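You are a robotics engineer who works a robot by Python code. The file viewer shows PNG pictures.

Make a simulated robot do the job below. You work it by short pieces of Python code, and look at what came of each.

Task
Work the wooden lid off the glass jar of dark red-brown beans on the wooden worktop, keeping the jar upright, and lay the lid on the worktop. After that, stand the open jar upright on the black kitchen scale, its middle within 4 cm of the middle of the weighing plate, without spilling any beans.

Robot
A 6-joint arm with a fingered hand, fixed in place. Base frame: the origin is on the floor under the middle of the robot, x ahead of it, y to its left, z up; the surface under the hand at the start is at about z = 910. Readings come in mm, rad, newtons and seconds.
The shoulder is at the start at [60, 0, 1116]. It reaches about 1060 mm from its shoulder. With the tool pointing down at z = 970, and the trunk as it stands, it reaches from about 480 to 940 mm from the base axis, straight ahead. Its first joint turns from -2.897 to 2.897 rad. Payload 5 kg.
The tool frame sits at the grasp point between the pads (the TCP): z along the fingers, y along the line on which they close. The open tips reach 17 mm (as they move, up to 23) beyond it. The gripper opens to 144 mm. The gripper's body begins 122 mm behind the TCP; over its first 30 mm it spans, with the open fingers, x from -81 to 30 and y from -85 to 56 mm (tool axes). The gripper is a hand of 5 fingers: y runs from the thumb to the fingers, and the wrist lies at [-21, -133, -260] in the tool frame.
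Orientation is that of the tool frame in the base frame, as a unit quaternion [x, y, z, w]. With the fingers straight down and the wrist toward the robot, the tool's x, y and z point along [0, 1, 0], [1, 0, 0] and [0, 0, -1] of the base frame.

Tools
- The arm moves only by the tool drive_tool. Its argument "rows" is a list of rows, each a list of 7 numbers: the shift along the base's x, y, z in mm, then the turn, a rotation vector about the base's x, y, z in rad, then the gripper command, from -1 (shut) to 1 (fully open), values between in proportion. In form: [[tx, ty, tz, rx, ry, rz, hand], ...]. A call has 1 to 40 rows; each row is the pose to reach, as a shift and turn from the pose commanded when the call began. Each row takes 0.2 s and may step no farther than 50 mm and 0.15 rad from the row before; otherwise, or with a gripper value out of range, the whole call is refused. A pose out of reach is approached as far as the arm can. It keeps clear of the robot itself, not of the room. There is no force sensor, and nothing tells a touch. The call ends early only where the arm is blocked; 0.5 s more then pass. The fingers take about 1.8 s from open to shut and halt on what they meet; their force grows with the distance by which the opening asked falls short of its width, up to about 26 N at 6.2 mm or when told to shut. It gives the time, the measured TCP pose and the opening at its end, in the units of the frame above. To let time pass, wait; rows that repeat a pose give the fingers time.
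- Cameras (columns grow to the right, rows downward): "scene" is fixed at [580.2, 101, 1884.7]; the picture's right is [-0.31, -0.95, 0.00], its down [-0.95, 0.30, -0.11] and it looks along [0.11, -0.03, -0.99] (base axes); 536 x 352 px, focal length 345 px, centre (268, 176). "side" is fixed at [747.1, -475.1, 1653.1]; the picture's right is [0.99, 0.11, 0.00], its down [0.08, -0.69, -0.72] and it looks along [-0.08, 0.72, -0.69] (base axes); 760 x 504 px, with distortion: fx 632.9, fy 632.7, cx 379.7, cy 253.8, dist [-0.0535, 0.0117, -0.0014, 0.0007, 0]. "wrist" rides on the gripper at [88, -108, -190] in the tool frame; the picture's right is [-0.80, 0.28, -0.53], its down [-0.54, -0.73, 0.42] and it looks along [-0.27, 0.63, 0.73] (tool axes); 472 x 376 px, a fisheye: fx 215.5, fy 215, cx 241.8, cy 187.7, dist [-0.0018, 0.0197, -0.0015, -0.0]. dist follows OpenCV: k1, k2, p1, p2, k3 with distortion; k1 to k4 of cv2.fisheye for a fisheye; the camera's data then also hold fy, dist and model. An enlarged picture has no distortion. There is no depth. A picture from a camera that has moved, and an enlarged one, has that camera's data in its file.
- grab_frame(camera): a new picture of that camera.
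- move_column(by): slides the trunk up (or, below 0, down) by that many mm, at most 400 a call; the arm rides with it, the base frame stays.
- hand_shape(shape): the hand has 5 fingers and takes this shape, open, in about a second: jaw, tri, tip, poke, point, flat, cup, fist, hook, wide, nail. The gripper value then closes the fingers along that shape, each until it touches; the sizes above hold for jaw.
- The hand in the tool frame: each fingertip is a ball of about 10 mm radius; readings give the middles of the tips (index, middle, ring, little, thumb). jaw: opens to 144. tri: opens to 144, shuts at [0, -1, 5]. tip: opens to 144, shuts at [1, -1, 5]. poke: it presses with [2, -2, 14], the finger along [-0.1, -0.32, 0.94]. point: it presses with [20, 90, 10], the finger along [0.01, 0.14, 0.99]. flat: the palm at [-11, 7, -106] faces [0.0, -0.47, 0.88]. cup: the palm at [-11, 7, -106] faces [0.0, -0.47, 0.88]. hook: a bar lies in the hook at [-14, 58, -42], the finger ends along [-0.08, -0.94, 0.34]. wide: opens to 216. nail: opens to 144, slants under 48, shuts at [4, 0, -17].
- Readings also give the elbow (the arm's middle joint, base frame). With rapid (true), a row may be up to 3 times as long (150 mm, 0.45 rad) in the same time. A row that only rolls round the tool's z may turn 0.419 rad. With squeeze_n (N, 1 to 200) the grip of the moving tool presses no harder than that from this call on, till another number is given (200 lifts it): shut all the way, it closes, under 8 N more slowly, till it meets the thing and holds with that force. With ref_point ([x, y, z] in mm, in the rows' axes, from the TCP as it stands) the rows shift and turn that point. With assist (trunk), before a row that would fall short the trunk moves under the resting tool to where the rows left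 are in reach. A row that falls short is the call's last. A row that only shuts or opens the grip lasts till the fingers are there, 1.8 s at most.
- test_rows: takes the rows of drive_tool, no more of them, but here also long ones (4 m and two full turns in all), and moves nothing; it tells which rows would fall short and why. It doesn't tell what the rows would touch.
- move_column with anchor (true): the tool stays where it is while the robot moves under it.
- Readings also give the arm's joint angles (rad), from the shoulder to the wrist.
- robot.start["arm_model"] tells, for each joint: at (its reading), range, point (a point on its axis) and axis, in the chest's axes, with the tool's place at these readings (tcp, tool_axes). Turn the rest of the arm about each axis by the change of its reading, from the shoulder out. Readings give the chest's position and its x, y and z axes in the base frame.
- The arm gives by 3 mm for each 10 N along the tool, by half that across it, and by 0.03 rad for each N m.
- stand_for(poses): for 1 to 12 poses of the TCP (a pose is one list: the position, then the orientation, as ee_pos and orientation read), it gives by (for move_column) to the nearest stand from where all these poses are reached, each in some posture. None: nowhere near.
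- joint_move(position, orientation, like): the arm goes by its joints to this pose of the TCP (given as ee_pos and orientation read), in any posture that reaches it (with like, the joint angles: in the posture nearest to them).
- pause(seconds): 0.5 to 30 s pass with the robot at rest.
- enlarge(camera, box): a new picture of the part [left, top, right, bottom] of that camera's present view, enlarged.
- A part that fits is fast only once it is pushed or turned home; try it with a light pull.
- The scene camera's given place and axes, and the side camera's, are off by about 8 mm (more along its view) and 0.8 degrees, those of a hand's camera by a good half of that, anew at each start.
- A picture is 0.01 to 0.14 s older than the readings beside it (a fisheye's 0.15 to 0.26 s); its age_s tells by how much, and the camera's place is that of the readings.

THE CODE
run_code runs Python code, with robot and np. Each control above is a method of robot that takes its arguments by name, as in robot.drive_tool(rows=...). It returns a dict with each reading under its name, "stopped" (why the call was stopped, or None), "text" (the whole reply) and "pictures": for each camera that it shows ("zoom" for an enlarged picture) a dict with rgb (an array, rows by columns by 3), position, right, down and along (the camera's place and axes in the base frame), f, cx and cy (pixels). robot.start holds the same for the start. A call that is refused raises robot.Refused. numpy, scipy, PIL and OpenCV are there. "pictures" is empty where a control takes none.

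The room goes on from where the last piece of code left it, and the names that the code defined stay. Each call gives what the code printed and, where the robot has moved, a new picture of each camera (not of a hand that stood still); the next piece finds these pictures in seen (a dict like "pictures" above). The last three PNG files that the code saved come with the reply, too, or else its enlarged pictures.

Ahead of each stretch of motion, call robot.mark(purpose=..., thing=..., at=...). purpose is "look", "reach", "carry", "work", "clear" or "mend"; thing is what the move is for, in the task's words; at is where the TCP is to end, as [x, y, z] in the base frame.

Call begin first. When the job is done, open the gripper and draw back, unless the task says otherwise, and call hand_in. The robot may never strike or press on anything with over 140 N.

Request:
begin()

```text
The code runs in /workdir/runs/start0.
clock: 0.0
ee_pos: [499.2, 204.7, 1201.3]
orientation: [0.707, 0.707, 0.001, 0.0]
opening: 143.9
shape: jaw
fingertips: [[9.3, 80.9, 5.7], [-15.9, 80.9, 5.6], [-38.8, 83.6, 0.3], [-60.5, 79.9, -26.1], [0.8, -82.7, 3.1]]
joint angles: [-0.539, -0.267, 0.0, 1.944, -0.689, 1.087, 0.398]
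elbow: [11.0, -28.6, 1467.0]
trunk travel left (down, up): [-525.0, 65.0]
chest position: [-0.1, 0.9, 1116.1]
chest axes: [[1.0, 0.0, -0.0003], [0.0, 1.0, -0.0008], [0.0003, 0.0008, 1.0]]
at 0 s; pictures: scene, wrist, side
```

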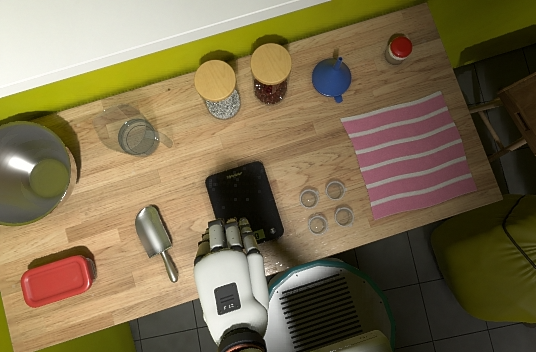

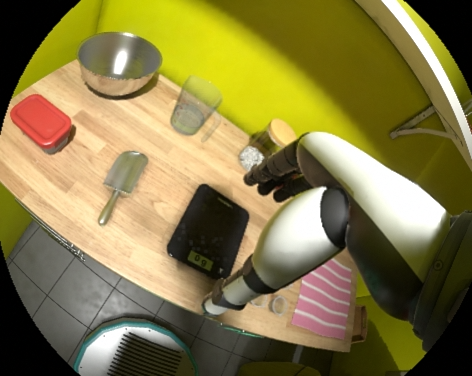

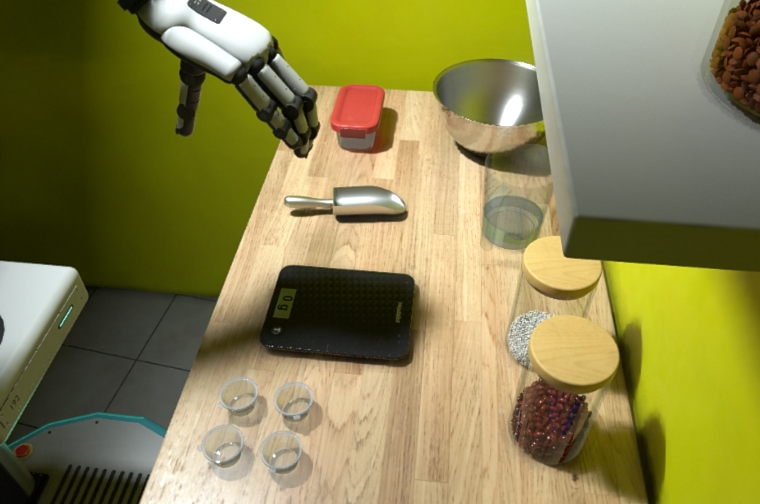

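```python
import json
print({k:v for k,v in robot.start.items() if k not in('pictures',)})
for c,p in robot.start['pictures'].items():
    print(c,{k:v for k,v in p.items() if k!='rgb'})
z1=robot.enlarge(camera='side',box=[470,220,660,490])
z2=robot.enlarge(camera='scene',box=[180,30,310,130])
z3=robot.enlarge(camera='scene',box=[180,140,320,260])
for z in (z1,z2,z3):
    print({k:(v if k!='rgb' else v.shape) for k,v in z['pictures']['zoom'].items()})
```

```text
{'stopped': None, 'text': 'clock: 0.0\nee_pos: [499.2, 204.7, 1201.3]\norientation: [0.707, 0.707, 0.001, 0.0]\nopening: 143.9\nshape: jaw\nfingertips: [[9.3, 80.9, 5.7], [-15.9, 80.9, 5.6], [-38.8, 83.6, 0.3], [-60.5, 79.9, -26.1], [0.8, -82.7, 3.1]]\njoint angles: [-0.539, -0.267, 0.0, 1.944, -0.689, 1.087, 0.398]\nelbow: [11.0, -28.6, 1467.0]\ntrunk travel left (down, up): [-525.0, 65.0]\nchest position: [-0.1, 0.9, 1116.1]\nchest axes: [[1.0, 0.0, -0.0003], [0.0, 1.0, -0.0008], [0.0003, 0.0008, 1.0]]', 'clock': 0.0, 'ee_pos': [499.2, 204.7, 1201.3], 'orientation': [0.707, 0.707, 0.001, 0.0], 'opening': 143.9, 'shape': 'jaw', 'fingertips': [[9.3, 80.9, 5.7], [-15.9, 80.9, 5.6], [-38.8, 83.6, 0.3], [-60.5, 79.9, -26.1], [0.8, -82.7, 3.1]], 'joint angles': [-0.539, -0.267, 0.0, 1.944, -0.689, 1.087, 0.398], 'elbow': [11.0, -28.6, 1467.0], 'trunk travel left (down, up)': [-525.0, 65.0], 'chest position': [-0.1, 0.9, 1116.1], 'chest axes': [[1.0, 0.0, -0.0003], [0.0, 1.0, -0.0008], [0.0003, 0.0008, 1.0]], 'arm_model': {'at': [-0.53966, -0.26773, 0.0, 1.94517, -0.68993, 1.08786, 0.39759], 'range': [[-2.86234, 2.86234], [-1.46608, 2.05949], [0.0, 0.0], [0.03491, 2.56563], [-2.86234, 2.86234], [-2.86234, 2.86234], [-3.00197, 3.00197]], 'point': [[59.7, -0.7, -171.4], [59.6, -0.9, 0.3], [35.5, -15.4, 102.6], [11.6,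 -29.8, 351.7], [127.1, 39.4, 376.8], [365.1, 181.9, 347.3], [407.3, 182.0, 291.4]], 'axis': [[0.0003, 0.0008, -1.0], [-0.5138, 0.8579, 0.0005], [0.0, 0.0, 0.0], [-0.5138, 0.8579, 0.0005], [0.8531, 0.511, -0.1056], [0.0334, 0.7989, -0.6006], [0.6021, 0.0007, -0.7984]], 'slides': [False, False, False, False, False, False, False], 'tcp': [498.6, 203.4, 87.2], 'tool_axes': [[-0.0001, 1.0, 0.0008], [1.0, 0.0001, 0.0004], [0.0004, 0.0008, -1.0]]}}
scene {'position': array([ 580.2,  101. , 1884.7]), 'right': array([-0.3065, -0.9519,  0.    ]), 'down': array([-0.9458,  0.3046, -0.1123]), 'along': array([ 0.1069, -0.0344, -0.9937]), 'f': 345.3, 'cx': 268.0, 'cy': 176.0, 'age_s': 0.105}
wrist {'position': array([ 391. ,  291.2, 1393.1]), 'right': array([ 0.2843, -0.7955,  0.5352]), 'down': array([-0.726 , -0.5432, -0.4217]), 'along': array([ 0.6261, -0.2687, -0.732 ]), 'f': 215.5, 'cx': 241.8, 'cy': 187.7, 'fy': 215.0, 'dist': array([-0.0018,  0.0197, -0.0015, -0.    ]), 'model': 'fisheye', 'age_s': 0.181}
side {'position': array([ 747.1, -475.1, 1653.1]), 'right': array([0.9939, 0.1101, 0.    ]), 'down': array([ 0.0762, -0.6884, -0.7213]), 'along': array([-0.0794,  0.7169, -0.6926]), 'f': 632.9, 'cx': 379.7, 'cy': 253.8, 'fy': 632.7, 'dist': array([-0.0535,  0.0117, -0.0014,  0.0007,  0.    ]), 'model': 'radial', 'age_s': 0.115}
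{'position': array([ 747.1, -475.1, 1653.1]), 'right': array([0.9939, 0.1101, 0.    ]), 'down': array([ 0.0762, -0.6884, -0.7213]), 'along': array([-0.0794,  0.7169, -0.6926]), 'f': 1162.4, 'cx': 39.8, 'cy': 62.2, 'age_s': 0.115, 'rgb': (505, 760, 3)}
{'position': array([ 580.2,  101. , 1884.7]), 'right': array([-0.3065, -0.9519,  0.    ]), 'down': array([-0.9458,  0.3046, -0.1123]), 'along': array([ 0.1069, -0.0344, -0.9937]), 'f': 1215.6, 'cx': 349.0, 'cy': 513.9, 'age_s': 0.105, 'rgb': (352, 536, 3)}
{'position': array([ 580.2,  101. , 1884.7]), 'right': array([-0.3065, -0.9519,  0.    ]), 'down': array([-0.9458,  0.3046, -0.1123]), 'along': array([ 0.1069, -0.0344, -0.9937]), 'f': 1013.0, 'cx': 320.8, 'cy': 105.6, 'age_s': 0.105, 'rgb': (352, 536, 3)}
at 0 s; pictures: 002_zoom.png, 003_zoom.png, 004_zoom.png
```

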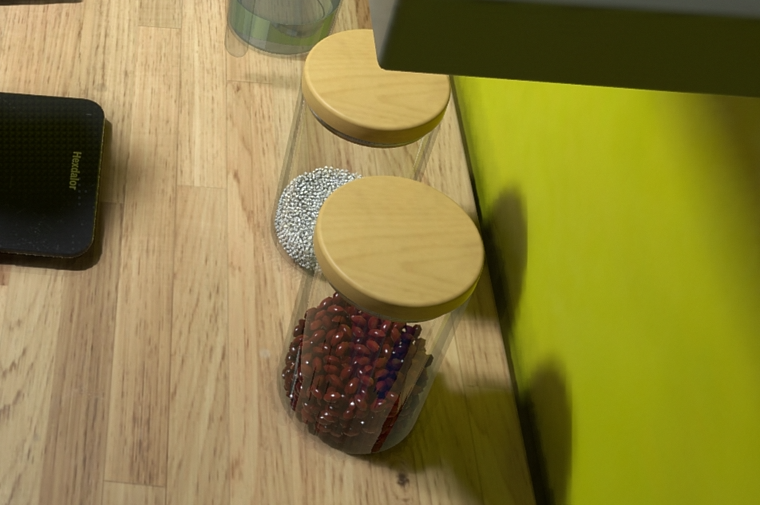

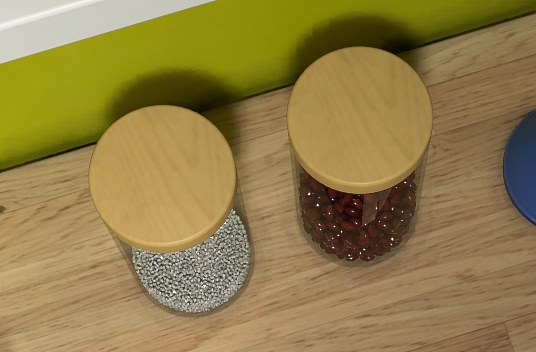

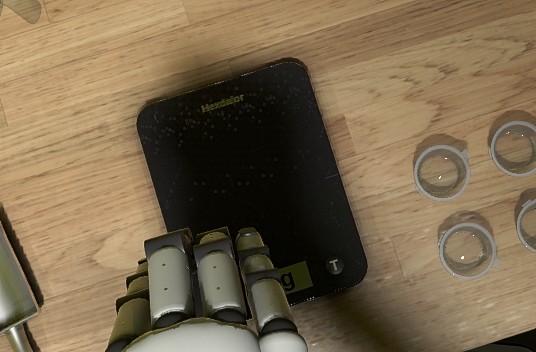

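```python
import cv2
from PIL import Image
from scipy.spatial.transform import Rotation as Rot
from scipy.optimize import least_squares
np.set_printoptions(precision=3,suppress=True,linewidth=150)
def ray(cam,u,v):
    fx=cam['f']; fy=cam.get('fy',fx)
    K=np.array([[fx,0,cam['cx']],[0,fy,cam['cy']],[0,0,1.]])
    p=np.array([[[u,v]]],float)
    m=cam.get('model')
    if m=='fisheye':
        x,y=cv2.fisheye.undistortPoints(p,K,np.array(cam['dist'],float))[0,0]
    elif m=='radial':
        x,y=cv2.undistortPoints(p,K,np.array(cam['dist'],float))[0,0]
    else:
        x,y=(u-cam['cx'])/fx,(v-cam['cy'])/fy
    d=x*np.array(cam['right'])+y*np.array(cam['down'])+np.array(cam['along'])
    return np.array(cam['position'],float),d/np.linalg.norm(d)
def onz(cam,u,v,z):
    o,d=ray(cam,u,v); return o+d*(z-o[2])/d[2]
def tri(*obs):
    A=np.zeros((3,3));b=np.zeros(3);rs=[]
    for cam,u,v in obs:
        o,d=ray(cam,u,v);M=np.eye(3)-np.outer(d,d);A+=M;b+=M@o;rs.append((o,M))
    p=np.linalg.solve(A,b)
    return p,[round(float(np.linalg.norm(M@(p-o))),1) for o,M in rs]
def proj(cam,P):
    P=np.atleast_2d(np.array(P,float))-np.array(cam['position'])
    c=np.stack([P@np.array(cam['right']),P@np.array(cam['down']),P@np.array(cam['along'])],1)
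    fx=cam['f']; fy=cam.get('fy',fx)
    m=cam.get('model')
    if m=='fisheye':
        r=np.hypot(c[:,0],c[:,1]);th=np.arctan2(r,c[:,2]);k=cam['dist']
        td=th*(1+k[0]*th**2+k[1]*th**4+k[2]*th**6+k[3]*th**8)
        return np.stack([cam['cx']+fx*td*c[:,0]/r,cam['cy']+fy*td*c[:,1]/r],1)
    if m=='radial':
        K=np.array([[fx,0,cam['cx']],[0,fy,cam['cy']],[0,0,1.]])
        return cv2.projectPoints(c,np.zeros(3),np.zeros(3),K,np.array(cam['dist'],float))[0][:,0]
    return np.stack([cam['cx']+fx*c[:,0]/c[:,2],cam['cy']+fy*c[:,1]/c[:,2]],1)
Z1,Z2,Z3=[z['pictures']['zoom'] for z in (z1,z2,z3)]
S0=robot.start['pictures']
print('lid top',tri((Z1,400,241),(Z2,360,115)))
print('lid2 top',tri((Z1,376,80),(Z2,162,173)))
print('scale logo',tri((Z1,76,171),(Z3,223,103)))
print('T button',tri((S0['side'],277,330),(Z3,335,266)))
print('stain',tri((Z1,403,479),(Z2,349,283)))
print('cup',tri((S0['side'],239,394),(Z3,467,250)))
print('cup',tri((S0['side'],294,400),(Z3,442,171)))
print('index tip', tri((S0['side'],305,150),(Z3,250,238)))
za=robot.enlarge(camera='side',box=[500,300,640,470])
zb=robot.enlarge(camera='side',box=[240,250,430,380])
zc=robot.enlarge(camera='scene',box=[235,38,305,108])
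```

```text
lid top (array([ 921.028,  -18.539, 1086.817]), [4.4, 4.4])
lid2 top (array([ 921.557,  122.282, 1086.722]), [5.9, 5.9])
scale logo (array([710.937, 154.96 , 924.43 ]), [3.6, 3.6])
T button (array([532.987, 100.68 , 924.906]), [2.6, 2.6])
stain (array([952.178,  -5.834, 755.242]), [37.6, 37.6])
cup (array([509.791, -20.722, 934.213]), [2.6, 2.6])
cup (array([585.839, -21.953, 935.447]), [3.2, 3.2])
index tip (array([ 585.099,  149.341, 1213.934]), [1.8, 1.8])
at 0 s; pictures: 005_zoom.png, 006_zoom.png, 007_zoom.png
```

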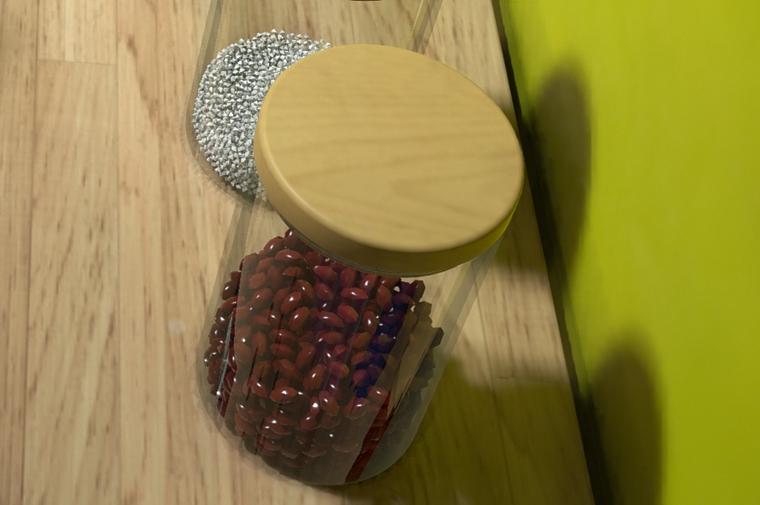

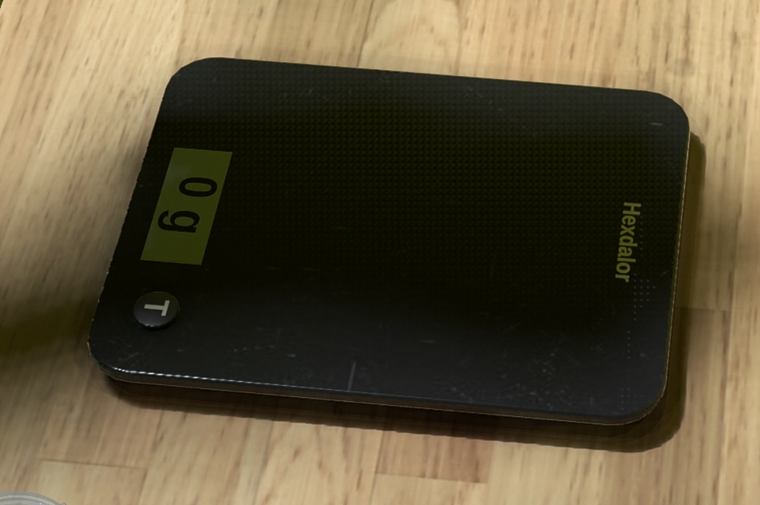

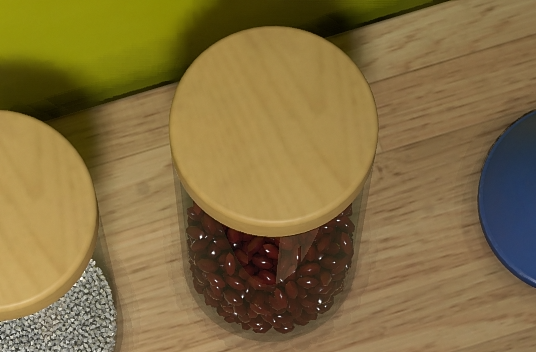

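```python
Za,Zb,Zc=[z['pictures']['zoom'] for z in (za,zb,zc)]
def save(img,name,s=1):
    im=Image.fromarray(np.asarray(img).astype(np.uint8))
    if s!=1: im=im.resize((int(im.width*s),int(im.height*s)),Image.BICUBIC)
    im.save(name)
save(S0['scene']['rgb'],'a.png',3)
save(S0['side']['rgb'],'b.png',2)
save(S0['wrist']['rgb'],'c.png',3)
```

```text
at 0 s; pictures: a.png, b.png, c.png
```

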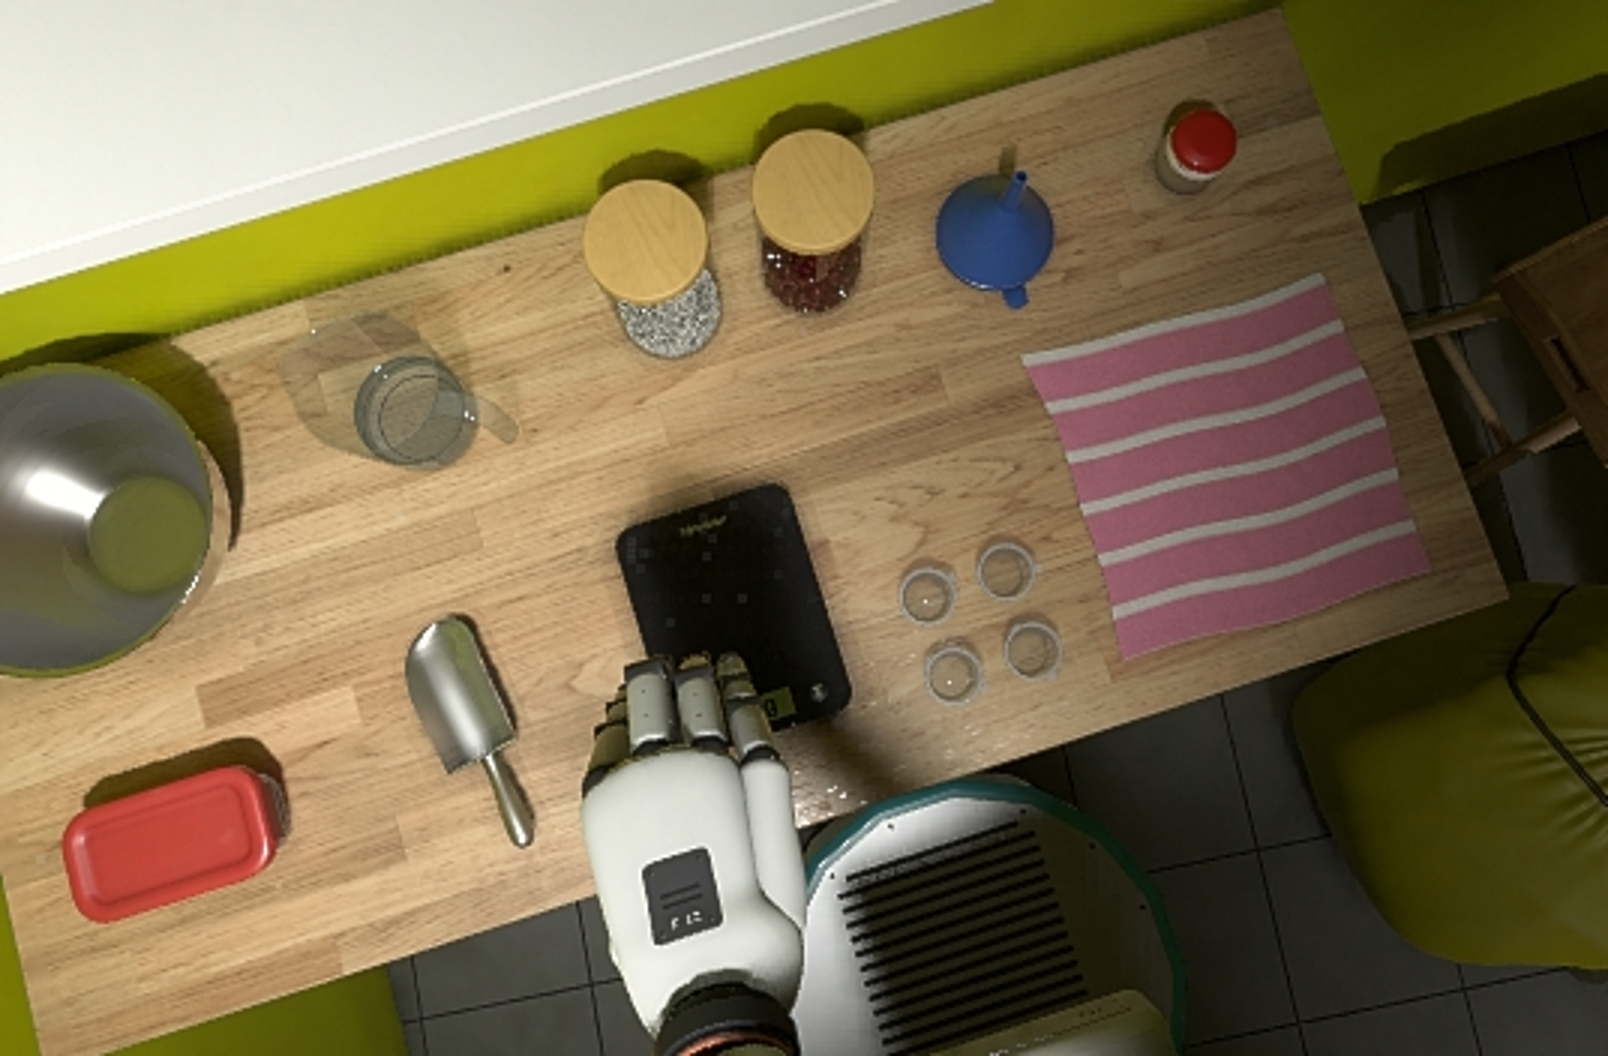

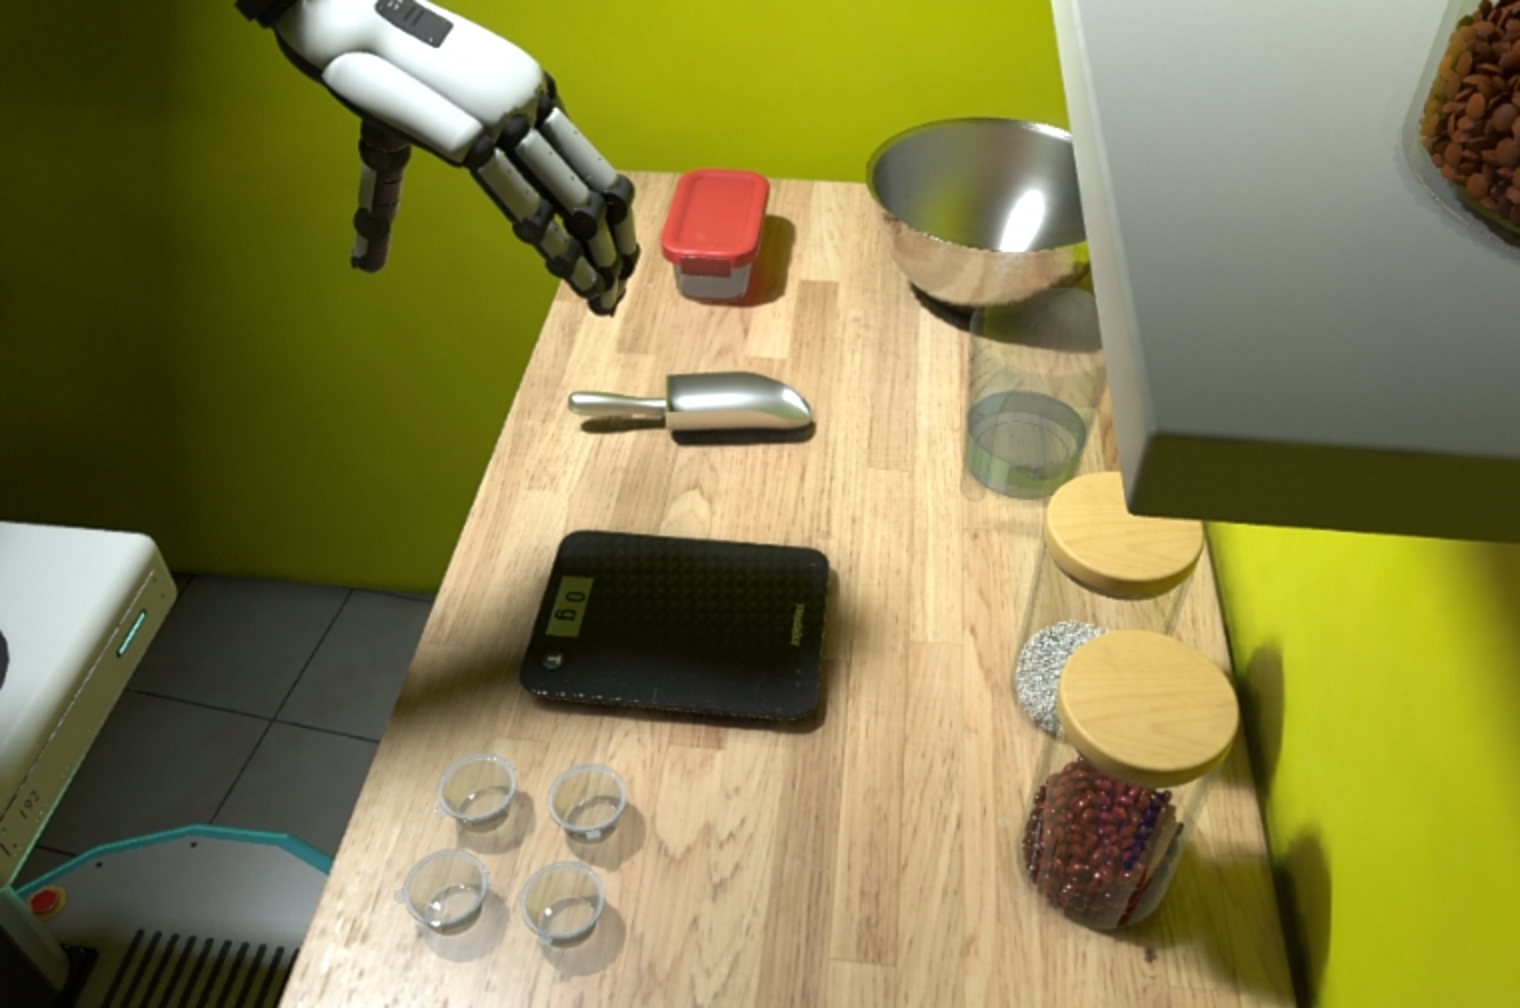

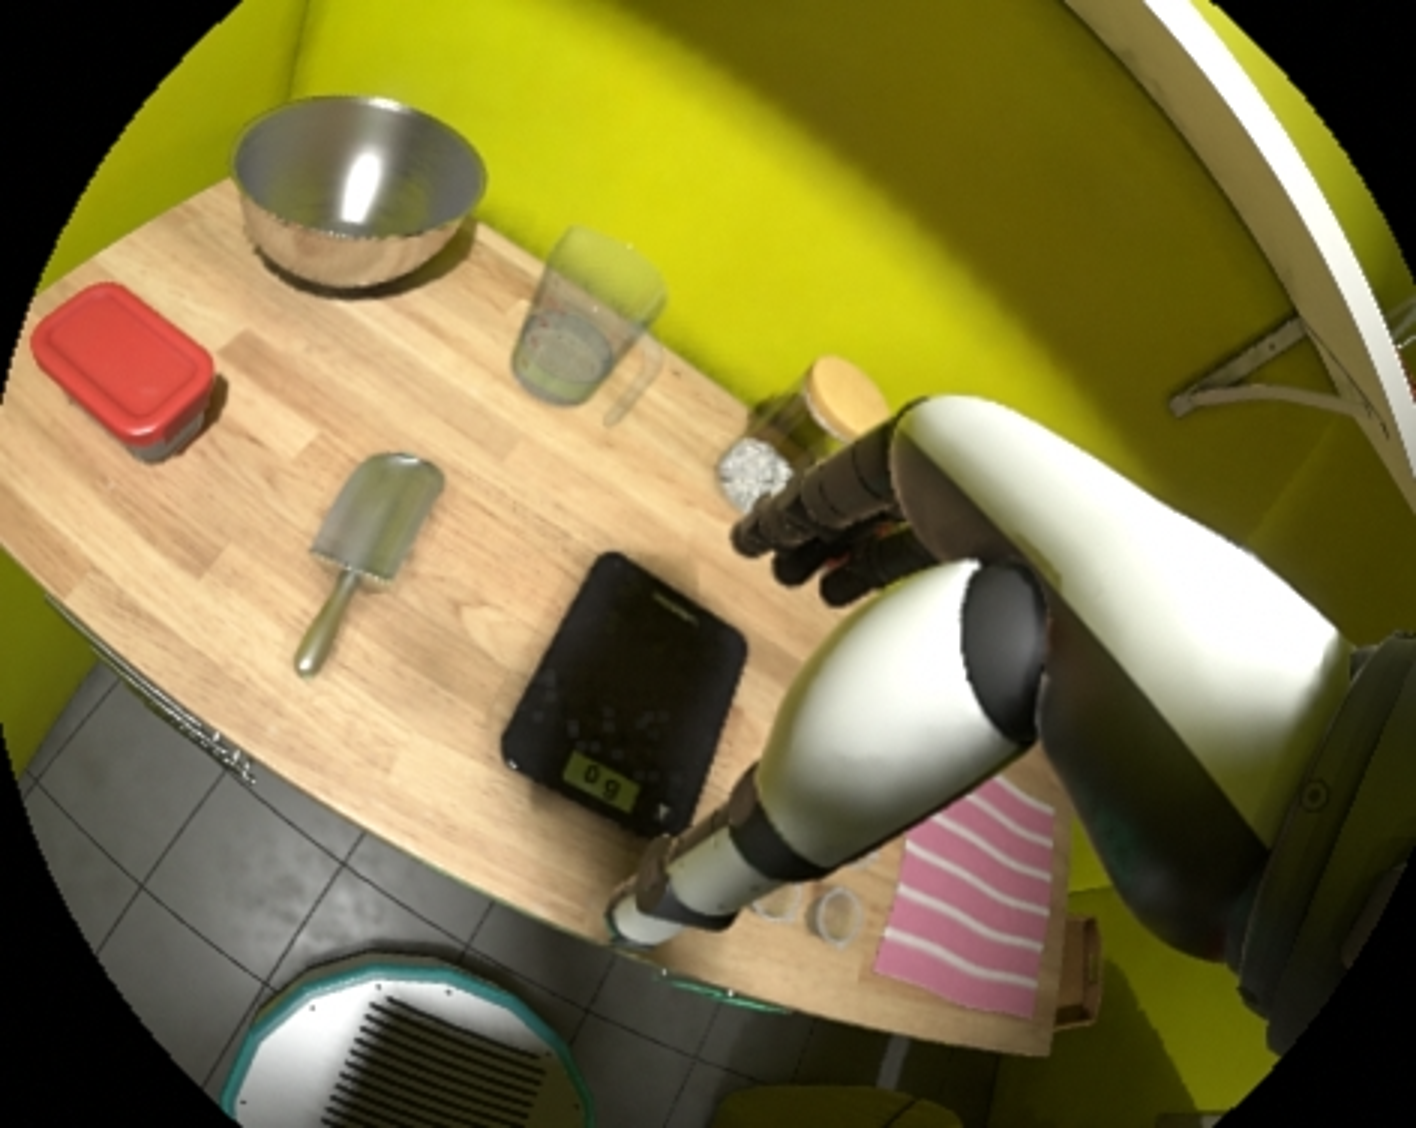

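```python
def adj(cam,p):
    c=dict(cam); R=Rot.from_rotvec(p[3:6]).as_matrix()
    c['position']=np.array(cam['position'])+p[:3]
    for k in('right','down','along'): c[k]=R@np.array(cam[k])
    return c
sc,sd,wr=S0['scene'],S0['side'],S0['wrist']
feats={
 'logo':([(0,Z3,223,103),(1,Zb,628,241),(2,wr,675/3,610/3)],None),
 'T':([(0,Z3,335,266),(1,Zb,156,307),(2,wr,662/3,812/3)],None),
 'scoop':([(0,sc,525/3,843/3),(1,sd,571/2,402/2),(2,wr,303/3,670/3)],None),
 'cl1':([(0,sc,1125/3,660/3),(2,wr,875/3,971/3)],911),
 'cl2':([(0,sc,1430/3,571/3),(2,wr,1032/3,1015/3)],911),
 'tc':([(0,sc,1508/3,597/3),(2,wr,1049/3,1055/3)],910),
 'stain':([(0,Z2,349,283),(1,Za,180,327)],910),
 'lid':([(0,Zc,274,122),(1,Za,391,146)],None),
 'lid2':([(0,Z2,162,173),(1,Z1,376,80),(2,wr,850/3,395/3)],None),
 'cupA':([(0,Z3,467,250),(1,sd,477/2,787/2)],None),
 'cupB':([(0,Z3,442,171),(1,sd,587/2,798/2)],None),
 'cupC':([(0,sc,1033/3,648/3),(1,sd,445/2,887/2),(2,wr,839/3,916/3)],None),
 'red':([(0,sc,170/3,845/3),(1,sd,717/2,212/2),(2,wr,123/3,358/3)],None),
 'plank':([(0,sc,203/3,727/3),(1,sd,800/2,281/2),(2,wr,215/3,352/3)],910),
}
names=list(feats)
P0=np.array([tri(*[(c,u,v) for _,c,u,v in feats[n][0]])[0] for n in names])
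def res(x,show=False):
    cp=x[:18].reshape(3,6);P=x[18:].reshape(-1,3);r=[]
    for i,(sp,sr) in enumerate([(6,.010),(6,.010),(3,.006)]):
        r+=list(cp[i,:3]/sp)+list(cp[i,3:]/sr)
    for n,p in zip(names,P):
        e_=[]
        for i,c,u,v in feats[n][0]:
            o,d=ray(adj(c,cp[i]),u,v);e=np.cross(d,p-o);r+=list(e/2.0);e_.append(round(np.linalg.norm(e),1))
        if feats[n][1]: r.append((p[2]-feats[n][1])/2)
        if show: print(n,p,e_)
    return np.array(r)
sol=least_squares(res,np.r_[np.zeros(18),P0.ravel()],loss='soft_l1',x_scale=np.r_[np.tile([1,1,1,.001,.001,.001],3),np.ones(P0.size)])
CP=sol.x[:18].reshape(3,6);print(CP);_=res(sol.x,True)
A=lambda c:adj(c,CP[0]);B=lambda c:adj(c,CP[1]);W=lambda c:adj(c,CP[2])
print('wall',onz(A(sc),300/3,297/3,910),onz(A(sc),900/3,118/3,910),onz(A(sc),1280/3,8/3,910),onz(B(sd),1290/2,1000/2,910),onz(B(sd),1205/2,530/2,910))
print('front',onz(A(sc),400/3,957/3,910),onz(A(sc),1508/3,597/3,910))
for z in (1350,1400,1450,1480):
    print(z,onz(A(sc),0,293/3,z),onz(A(sc),990/3,0,z),onz(B(sd),1128/2,512/2,z),onz(B(sd),1052/2,0,z),'top',onz(A(sc),0,264/3,z+25),onz(B(sd),1150/2,432/2,z+25))
print('funnel',onz(A(sc),995/3,233/3,912),onz(A(sc),1052/3,233/3,912))
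print('bracket',tri((W(wr),1180/3,405/3),(W(wr),1180/3,405.1/3)) if 0 else ray(W(wr),1180/3,405/3))
```

```text
[[ -0.81    0.344 -10.768  -0.006   0.      0.005]
 [  1.978  -2.512   0.11    0.001  -0.004  -0.001]
 [ -0.27    0.5     1.378   0.002  -0.001  -0.002]]
logo [711.127 149.744 927.997] [np.float64(0.1), np.float64(1.0), np.float64(1.1)]
T [535.945  95.358 930.364] [np.float64(0.8), np.float64(0.7), np.float64(0.2)]
scoop [488.65  380.413 938.991] [np.float64(0.1), np.float64(0.9), np.float64(1.0)]
cl1 [ 476.701 -183.947  911.33 ] [np.float64(0.5), np.float64(0.7)]
cl2 [ 469.84  -483.188  911.293] [np.float64(1.5), np.float64(1.5)]
tc [ 422.82  -544.989  909.714] [np.float64(0.6), np.float64(0.7)]
stain [865.094   4.999 909.875] [np.float64(1.2), np.float64(1.1)]
lid [ 921.65   -20.227 1086.849] [np.float64(0.3), np.float64(0.3)]
lid2 [ 921.873  120.539 1085.284] [np.float64(1.0), np.float64(1.0), np.float64(0.8)]
cupA [512.601 -24.302 937.426] [np.float64(0.2), np.float64(0.2)]
cupB [587.922 -25.049 939.034] [np.float64(0.4), np.float64(0.4)]
cupC [512.648 -99.715 937.613] [np.float64(2.0), np.float64(0.7), np.float64(1.1)]
red [581.966 652.684 976.175] [np.float64(1.4), np.float64(1.9), np.float64(2.0)]
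plank [672.85  640.829 909.806] [np.float64(1.0), np.float64(1.8), np.float64(0.9)]
wall [1040.787  455.602  910.   ] [1040.959 -149.874  910.   ] [1037.709 -547.74   910.   ] [1037.089 -103.31   910.   ] [1041.653  308.378  910.   ]
front [424.257 522.136 910.   ] [ 423.45  -544.946  910.   ]
1350 [ 878.853  441.762 1350.   ] [ 879.727 -102.736 1350.   ] [ 842.852 -150.892 1350.   ] [ 843.135  298.783 1350.   ] top [ 879.155  422.277 1375.   ] [ 846.598 -137.003 1375.   ]
1400 [ 850.275  409.275 1400.   ] [ 851.065  -83.26  1400.   ] [ 827.389 -204.769 1400.   ] [ 827.625  170.754 1400.   ] top [ 849.114  390.115 1425.   ] [ 829.072 -198.217 1425.   ]
1450 [ 821.696  376.788 1450.   ] [ 822.403  -63.784 1450.   ] [ 811.925 -258.646 1450.   ] [ 812.115   42.725 1450.   ] top [ 819.073  357.953 1475.   ] [ 811.546 -259.432 1475.   ]
1480 [ 804.549  357.296 1480.   ] [ 805.206  -52.099 1480.   ] [ 802.647 -290.972 1480.   ] [ 802.808  -34.093 1480.   ] top [ 801.049  338.656 1505.   ] [ 801.03 -296.16 1505.  ]
funnel [ 901.084 -200.556  912.   ] [ 884.561 -253.258  912.   ]
bracket (array([ 390.73 ,  291.7  , 1394.478]), array([ 0.803, -0.586, -0.106]))
at 0 s; pictures: none, as the robot has not moved
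```

```python
def circ(c,r,z,n=90):
    t=np.linspace(0,2*np.pi,n);return np.stack([c[0]+r*np.cos(t),c[1]+r*np.sin(t),np.full(n,z)],1)
def overlay(cam,curves,name,s=2,pts=()):
    im=cv2.resize(np.ascontiguousarray(cam['rgb']).astype(np.uint8),None,fx=s,fy=s,interpolation=cv2.INTER_CUBIC)
    cols=[(255,0,0),(0,255,255),(0,255,0),(255,0,255),(255,255,255),(0,0,255)]
    for i,cv in enumerate(curves):
        for p in proj(cam,cv)*s: cv2.circle(im,(int(round(p[0])),int(round(p[1]))),1,cols[i%6],-1)
    for p in pts:
        q=proj(cam,p)[0]*s; cv2.drawMarker(im,(int(q[0]),int(q[1])),(255,0,0),cv2.MARKER_CROSS,10,1)
    save(im,name)
J=np.array([921.6,-20.2])
cs=[circ(J,47.5,1085),circ(J,47.5,1069),circ(J,47,912)]
overlay(B(Za),cs,'a.png');overlay(A(Zc),cs,'b.png')
for nm,(u,v) in dict(nl=(190,55),fl=(695,92),fr=(660,424),nr=(82,367)).items(): print(nm,onz(B(Zb),u,v,928))
for nm,(u,v) in dict(fl=(131,106),fr=(302,52),nr=(372,282)).items(): print(nm,onz(A(Z3),u,v,928))
print('display',onz(B(Zb),218,208,928))
def quat(yaw=0,pitch=0,roll=0):
    R0=np.array([[0,1,0],[1,0,0],[0,0,-1.]]).T
    return (Rot.from_euler('z',yaw)*Rot.from_euler('y',pitch)*Rot.from_euler('x',roll)*Rot.from_matrix(R0))
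for yaw in (0,-.3,.3,.6):
  for z in (1090,1140):
    print(yaw,z,robot.stand_for(poses=[[921.6,-18,z]+list(quat(yaw).as_quat())])['text'])
print(robot.test_rows(rows=[[422,-223,-60,0,0,0,1],[422,-223,-115,0,0,0,1]])['text'])
```

```text
nl [519.377 232.701 928.   ]
fl [732.493 234.996 928.   ]
fr [731.292  64.07  928.   ]
nr [515.115  65.954 928.   ]
fl [734.364 233.011 928.   ]
fr [735.087  64.535 928.   ]
nr [510.859  67.335 928.   ]
display [549.003 149.408 928.   ]
0 1090 by: None
0 1140 by: None
-0.3 1090 by: None
-0.3 1140 by: None
0.3 1090 by: None
0.3 1140 by: None
0.6 1090 by: None
0.6 1140 by: None
would fall short: row 1, 2 (row 1: the arm is stretched; short by 18.0 mm and 0.0 rad; another posture of the arm reaches the last pose; with assist the robot looks for a place from which the rows are in reach)
fingertips at the last pose, as now bent (base frame): [[1002.0, -10.0, 1083.0], [1003.0, -35.0, 1082.0], [1004.0, -58.0, 1088.0], [1001.0, -80.0, 1114.0], [838.0, -19.0, 1085.0]]
at 0 s; pictures: scene, wrist, side, a.png, b.png
```

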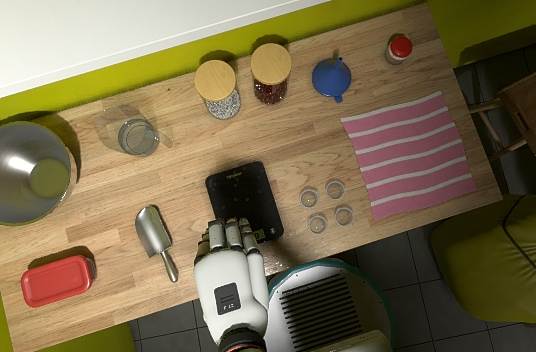

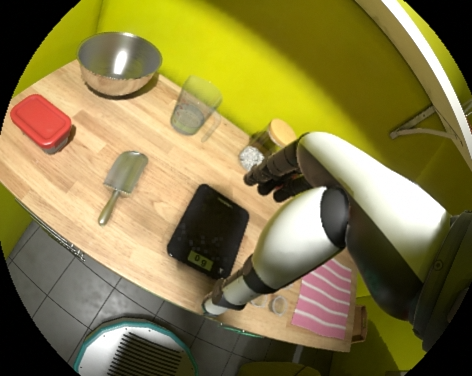

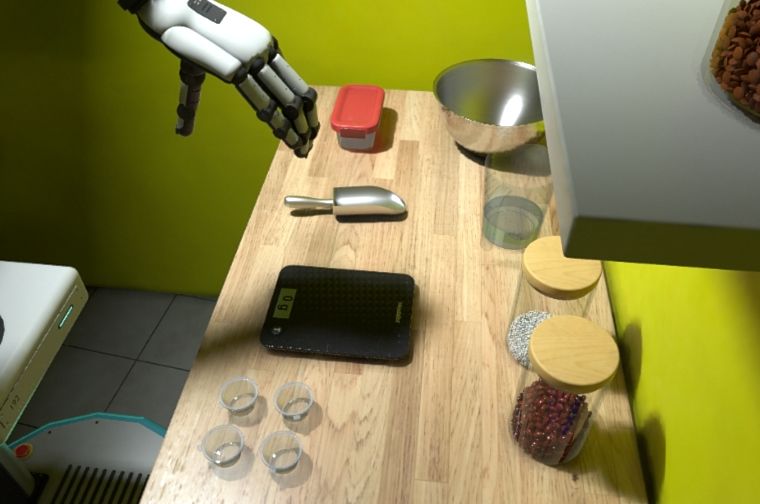

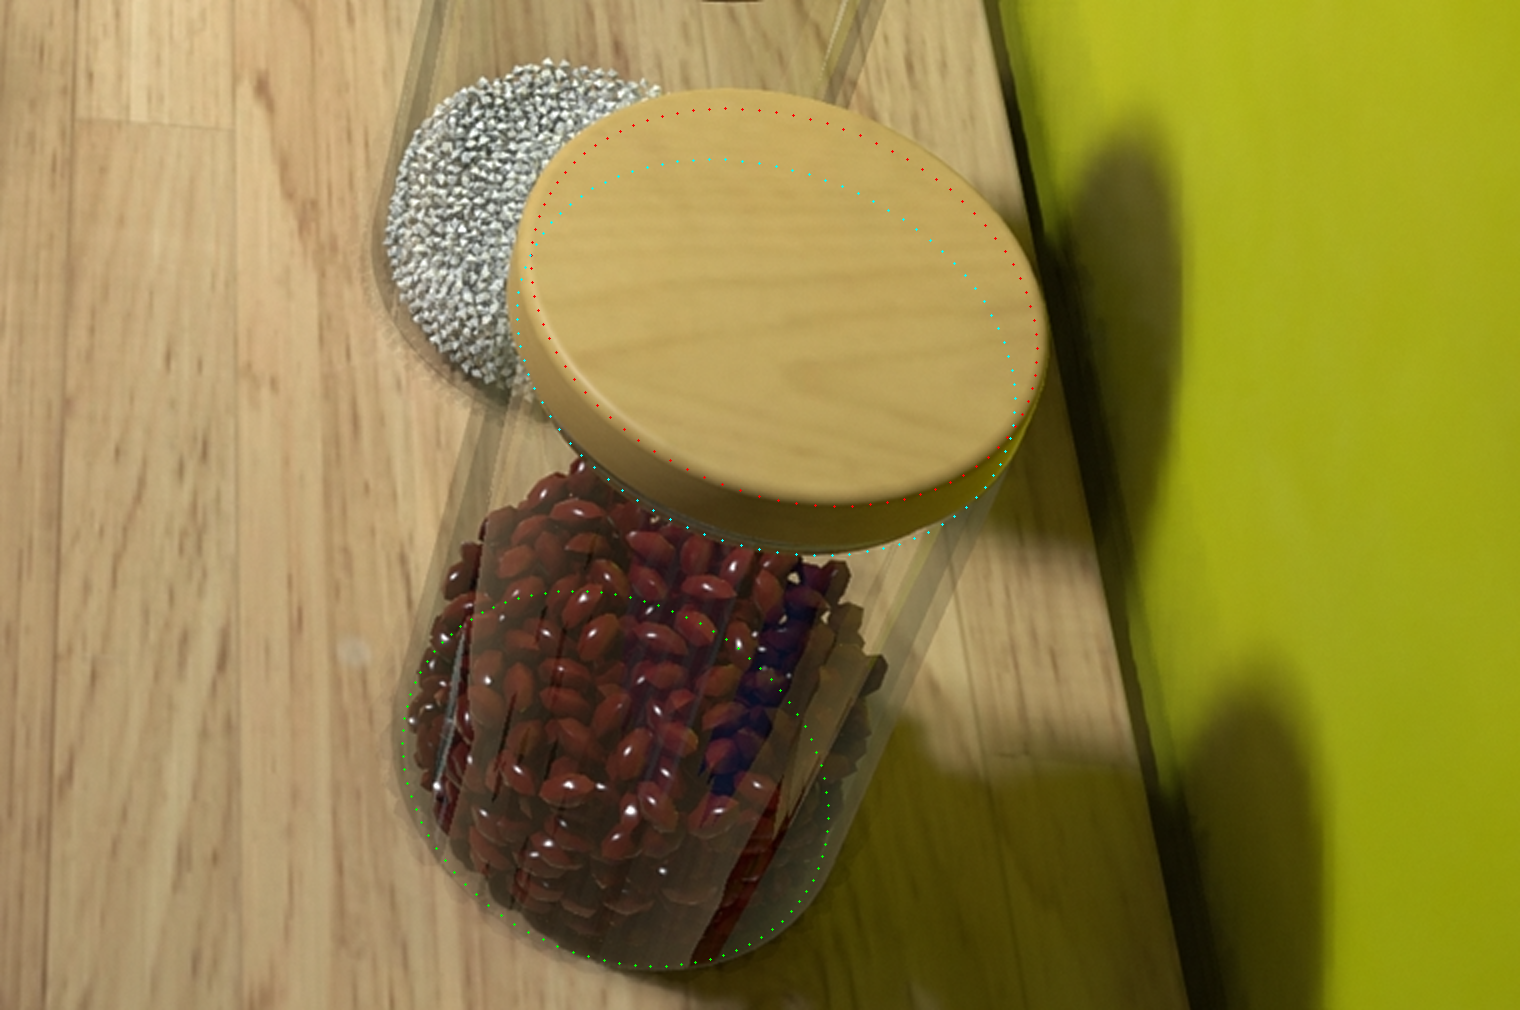

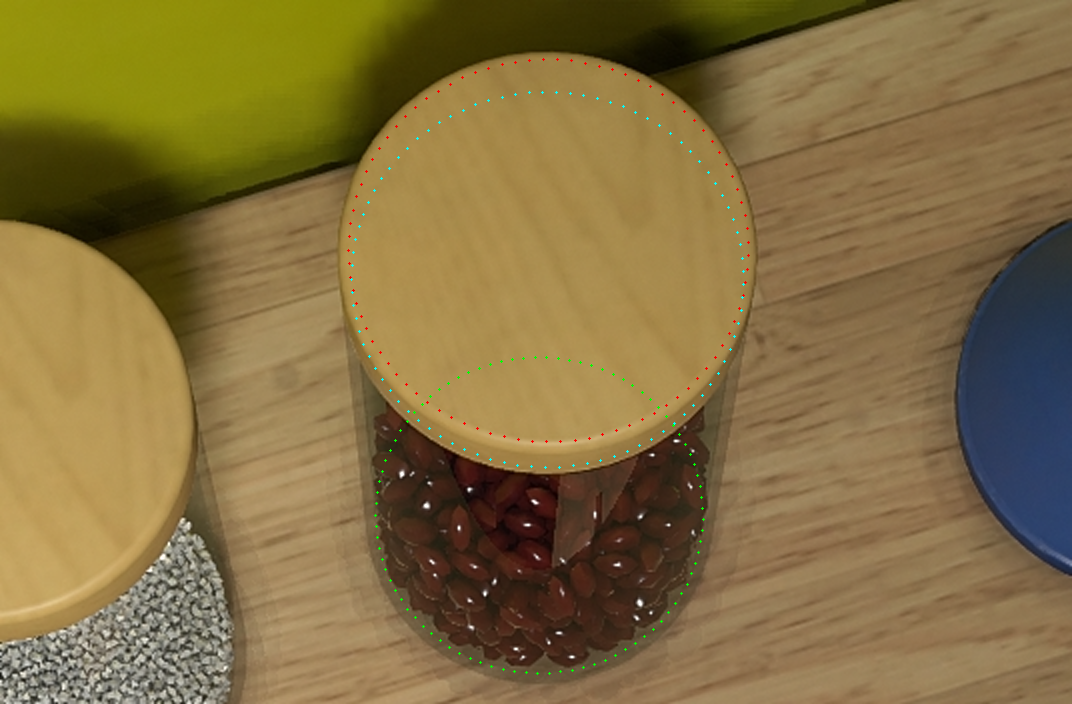

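```python
AM=robot.start['arm_model']
at=np.array(AM['at']);PT=np.array(AM['point']);AX=np.array(AM['axis']);RG=np.array(AM['range'])
def fk(q,chest=np.array([-0.1,0.9,1116.1]),pts=False):
    R=np.eye(3);t=np.zeros(3);ps=[]
    for i in range(7):
        ps.append(R@PT[i]+t+chest)
        if i==2: continue
        Ri=Rot.from_rotvec(AX[i]/np.linalg.norm(AX[i])*(q[i]-at[i])).as_matrix()
        t=R@(PT[i]-Ri@PT[i])+t;R=R@Ri
    p=R@np.array(AM['tcp'])+t+chest;Rt=R@np.array(AM['tool_axes']).T
    return (p,Rt,np.array(ps)) if pts else (p,Rt)
idx=[0,1,3,4,5,6]
def ik(p,R,q0,dz=0):
    ch=np.array([-0.1,0.9,1116.1+dz])
    def f(x):
        q=np.zeros(7);q[idx]=x;pp,RR=fk(q,ch)
        return np.r_[pp-p,1000*Rot.from_matrix(RR@R.as_matrix().T).as_rotvec()]
    s=least_squares(f,np.clip(np.array(q0)[idx],RG[idx,0]+1e-3,RG[idx,1]-1e-3),bounds=(RG[idx,0],RG[idx,1]))
    q=np.zeros(7);q[idx]=s.x;return q,np.linalg.norm(s.fun)
def track(p0,R0,q0,p1,R1,dz=0,n=12):
    q=np.array(q0);rv=(R1*R0.inv()).as_rotvec();worst=0
    for s in np.linspace(0,1,n+1)[1:]:
        q,e=ik(np.array(p0)+(np.array(p1)-p0)*s,Rot.from_rotvec(rv*s)*R0,q,dz);worst=max(worst,e)
    return q,e,worst
p0=np.array(robot.start['ee_pos']);R0=Rot.from_quat(robot.start['orientation'])
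for dz in (0,60):
  for yaw in (-.6,-.3,0,.3,.6):
    for z in (1090,1130):
        q,e,w=track(p0,R0,at,[921.6,-18,z],quat(yaw),dz)
        print(dz,yaw,z,q,round(e,1),round(w,1))
```

```text
0 -0.6 1090 [-0.054  1.155  0.     0.206 -0.831  1.5    0.237] 8.8 8.8
0 -0.6 1130 [-0.054  1.107  0.     0.206 -0.846  1.553  0.198] 21.2 21.2
0 -0.3 1090 [-0.002  1.056  0.     0.381 -0.562  1.284 -0.019] 0.0 0.0
0 -0.3 1130 [-0.002  1.101  0.     0.206 -0.606  1.439 -0.102] 9.8 9.8
0 0 1090 [ 0.054  1.081  0.     0.336 -0.318  1.272 -0.414] 0.0 0.0
0 0 1130 [ 0.054  1.102  0.     0.206 -0.366  1.404 -0.456] 11.1 11.1
0 0.3 1090 [ 0.104  1.157  0.     0.206 -0.14   1.398 -0.826] 12.4 12.4
0 0.3 1130 [ 0.104  1.109  0.     0.206 -0.165  1.452 -0.833] 24.8 24.8
0 0.6 1090 [ 0.144  1.167  0.     0.206 -0.007  1.523 -1.208] 37.1 37.1
0 0.6 1130 [ 0.144  1.12   0.     0.206 -0.032  1.573 -1.208] 49.1 49.1
60 -0.6 1090 [-0.054  1.088  0.     0.471 -0.783  1.276  0.404] 0.0 0.0
60 -0.6 1130 [-0.054  1.18   0.     0.206 -0.824  1.473  0.258] 3.3 3.3
60 -0.3 1090 [-0.002  0.986  0.     0.653 -0.512  1.043  0.111] 0.0 0.0
60 -0.3 1130 [-0.002  1.012  0.     0.509 -0.538  1.182  0.035] 0.0 0.0
60 0 1090 [ 0.054  0.995  0.     0.637 -0.228  1.01  -0.34 ] 0.0 0.0
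60 0 1130 [ 0.054  1.025  0.     0.486 -0.278  1.157 -0.38 ] 0.0 0.0
60 0.3 1090 [ 0.104  1.138  0.     0.38  -0.057  1.217 -0.81 ] 0.0 0.0
60 0.3 1130 [ 0.104  1.181  0.     0.206 -0.128  1.37  -0.823] 6.9 6.9
60 0.6 1090 [ 0.144  1.239  0.     0.206  0.033  1.444 -1.211] 22.5 22.5
60 0.6 1130 [ 0.144  1.191  0.     0.206  0.006  1.497 -1.209] 31.8 31.8
at 0 s; pictures: none, as the robot has not moved
```

```python
from scipy.interpolate import CubicSpline
cmd={'p':np.array(robot.start['ee_pos'],float),'R':Rot.from_quat(robot.start['orientation']),'g':1.0}
def G(mm): return float(np.clip(mm/72.-1,-1,1))
def show(r):
    print({k:r[k] for k in('stopped','clock','ee_pos','orientation','opening','fingertips','joint angles','chest position') if k in r})
def tips(r):
    return Rot.from_quat(r['orientation']).apply(np.array(r['fingertips']))+np.array(r['ee_pos'])
def rows_of(poses):
    return [list(map(float,np.r_[p-cmd['p'],(R*cmd['R'].inv()).as_rotvec(),g])) for p,R,g in poses]
def drive(poses,**kw):
    global last
    r=robot.drive_tool(rows=rows_of(poses),**kw)
    cmd['p'],cmd['R'],cmd['g']=np.array(poses[-1][0],float),poses[-1][1],poses[-1][2]
    last=r;show(r);return r
def path(way,R1=None,g1=None,step=40,n=None):
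    P=np.array([cmd['p']]+[np.array(w,float) for w in way]);d=np.r_[0,np.cumsum(np.linalg.norm(np.diff(P,axis=0),axis=1)+1e-6)]
    from scipy.interpolate import PchipInterpolator
    sp=PchipInterpolator(d/d[-1],P)
    R1=cmd['R'] if R1 is None else R1;g1=cmd['g'] if g1 is None else g1
    rv=(R1*cmd['R'].inv()).as_rotvec()
    n=n or int(max(2,np.ceil(1.5*d[-1]/step),np.ceil(1.5*np.linalg.norm(rv)/.12)))
    t=np.linspace(0,1,n+1)[1:];s=t*t*(3-2*t)
    return [(sp(x),Rot.from_rotvec(rv*x)*cmd['R'],cmd['g']+(g1-cmd['g'])*x) for x in s]
J=np.array([921.3,-19.8]);YAW=-0.15;Rg=quat(YAW)
Pg=np.r_[J,0]+Rg.apply([4,0,0])
robot.mark(purpose='reach',thing='wooden lid of the bean jar',at=[float(Pg[0]),float(Pg[1]),1090.])
r=robot.move_column(by=60,anchor=True);show(r)
cmd['p']=np.array(r['ee_pos']);cmd['R']=Rot.from_quat(r['orientation'])
ps=path([[Pg[0],Pg[1],1128]],Rg,G(126))
t=robot.test_rows(rows=rows_of(ps));print(t['text'])
```

```text
{'stopped': None, 'clock': 1.6, 'ee_pos': [499.5, 204.7, 1201.4], 'orientation': [0.707, 0.707, 0.0, 0.001], 'opening': 143.9, 'fingertips': [[9.3, 80.9, 5.7], [-15.9, 80.9, 5.6], [-38.8, 83.6, 0.3], [-60.5, 79.9, -26.1], [0.8, -82.7, 3.1]], 'joint angles': [-0.539, -0.253, 0.0, 2.072, -0.693, 0.935, 0.518], 'chest position': [-0.6, 1.9, 1172.9]}
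every row is in reach
fingertips at the last pose, as now bent (base frame): [[1003.0, -19.0, 1124.0], [1000.0, -44.0, 1123.0], [998.0, -67.0, 1129.0], [991.0, -88.0, 1155.0], [839.0, -4.0, 1126.0]]
at 2 s; pictures: scene, wrist, side
```

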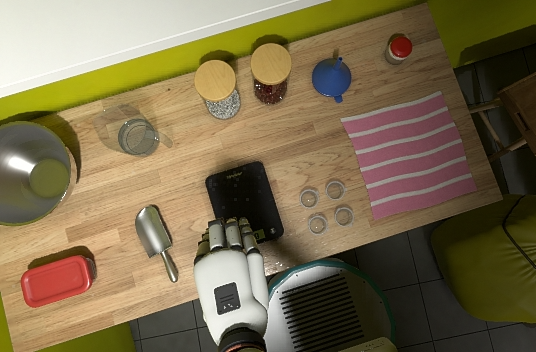

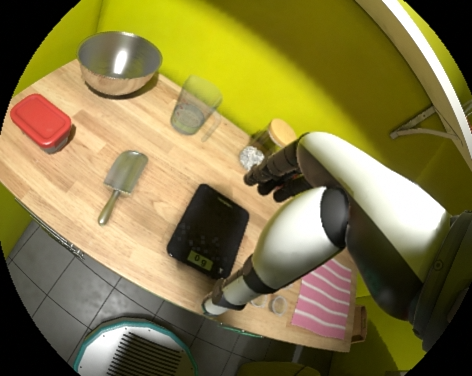

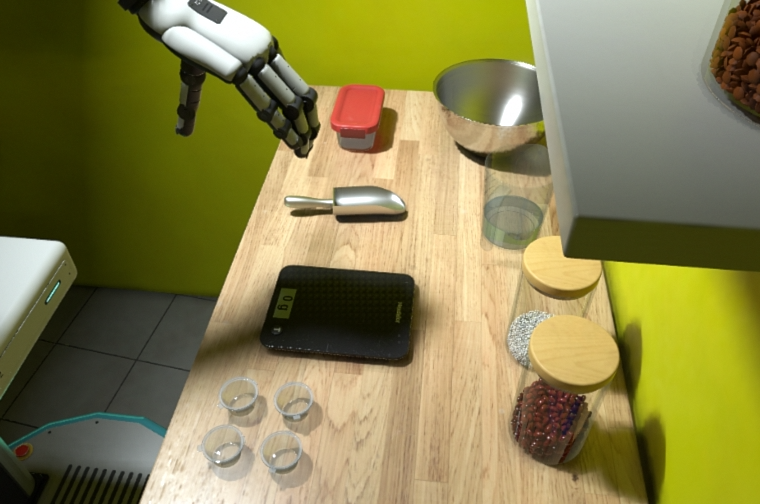

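```python
r=drive(ps);print(tips(r))
za=robot.enlarge(camera='side',box=[470,220,680,420])['pictures']['zoom']
zc=robot.enlarge(camera='scene',box=[215,10,325,110])['pictures']['zoom']
T=tips(r)
cs=[circ(J,49.5,1086),circ(J,49.5,1071)]
overlay(B(za),cs,'a.png',pts=T);overlay(A(zc),cs,'b.png',pts=T)
w=robot.grab_frame(camera='wrist')['pictures']['wrist']
overlay(w,cs,'c.png',3,pts=T)
```

```text
{'stopped': None, 'clock': 6.3, 'ee_pos': [922.4, -17.0, 1130.7], 'orientation': [0.757, 0.653, -0.003, -0.001], 'opening': 125.7, 'fingertips': [[7.8, 73.1, 5.7], [-16.3, 73.1, 5.1], [-39.2, 73.5, 0.5], [-61.4, 74.6, -22.6], [0.4, -75.8, 3.7]], 'joint angles': [0.026, 0.99, 0.0, 0.536, -0.4, 1.15, -0.169], 'chest position': [3.3, 0.5, 1172.8]}
[[ 995.819  -20.024 1124.578]
 [ 992.287  -43.861 1125.256]
 [ 989.349  -66.561 1129.927]
 [ 987.316  -88.627 1153.093]
 [ 847.459   -5.491 1127.411]]
at 6 s; pictures: scene, wrist, side, a.png, b.png, c.png
```

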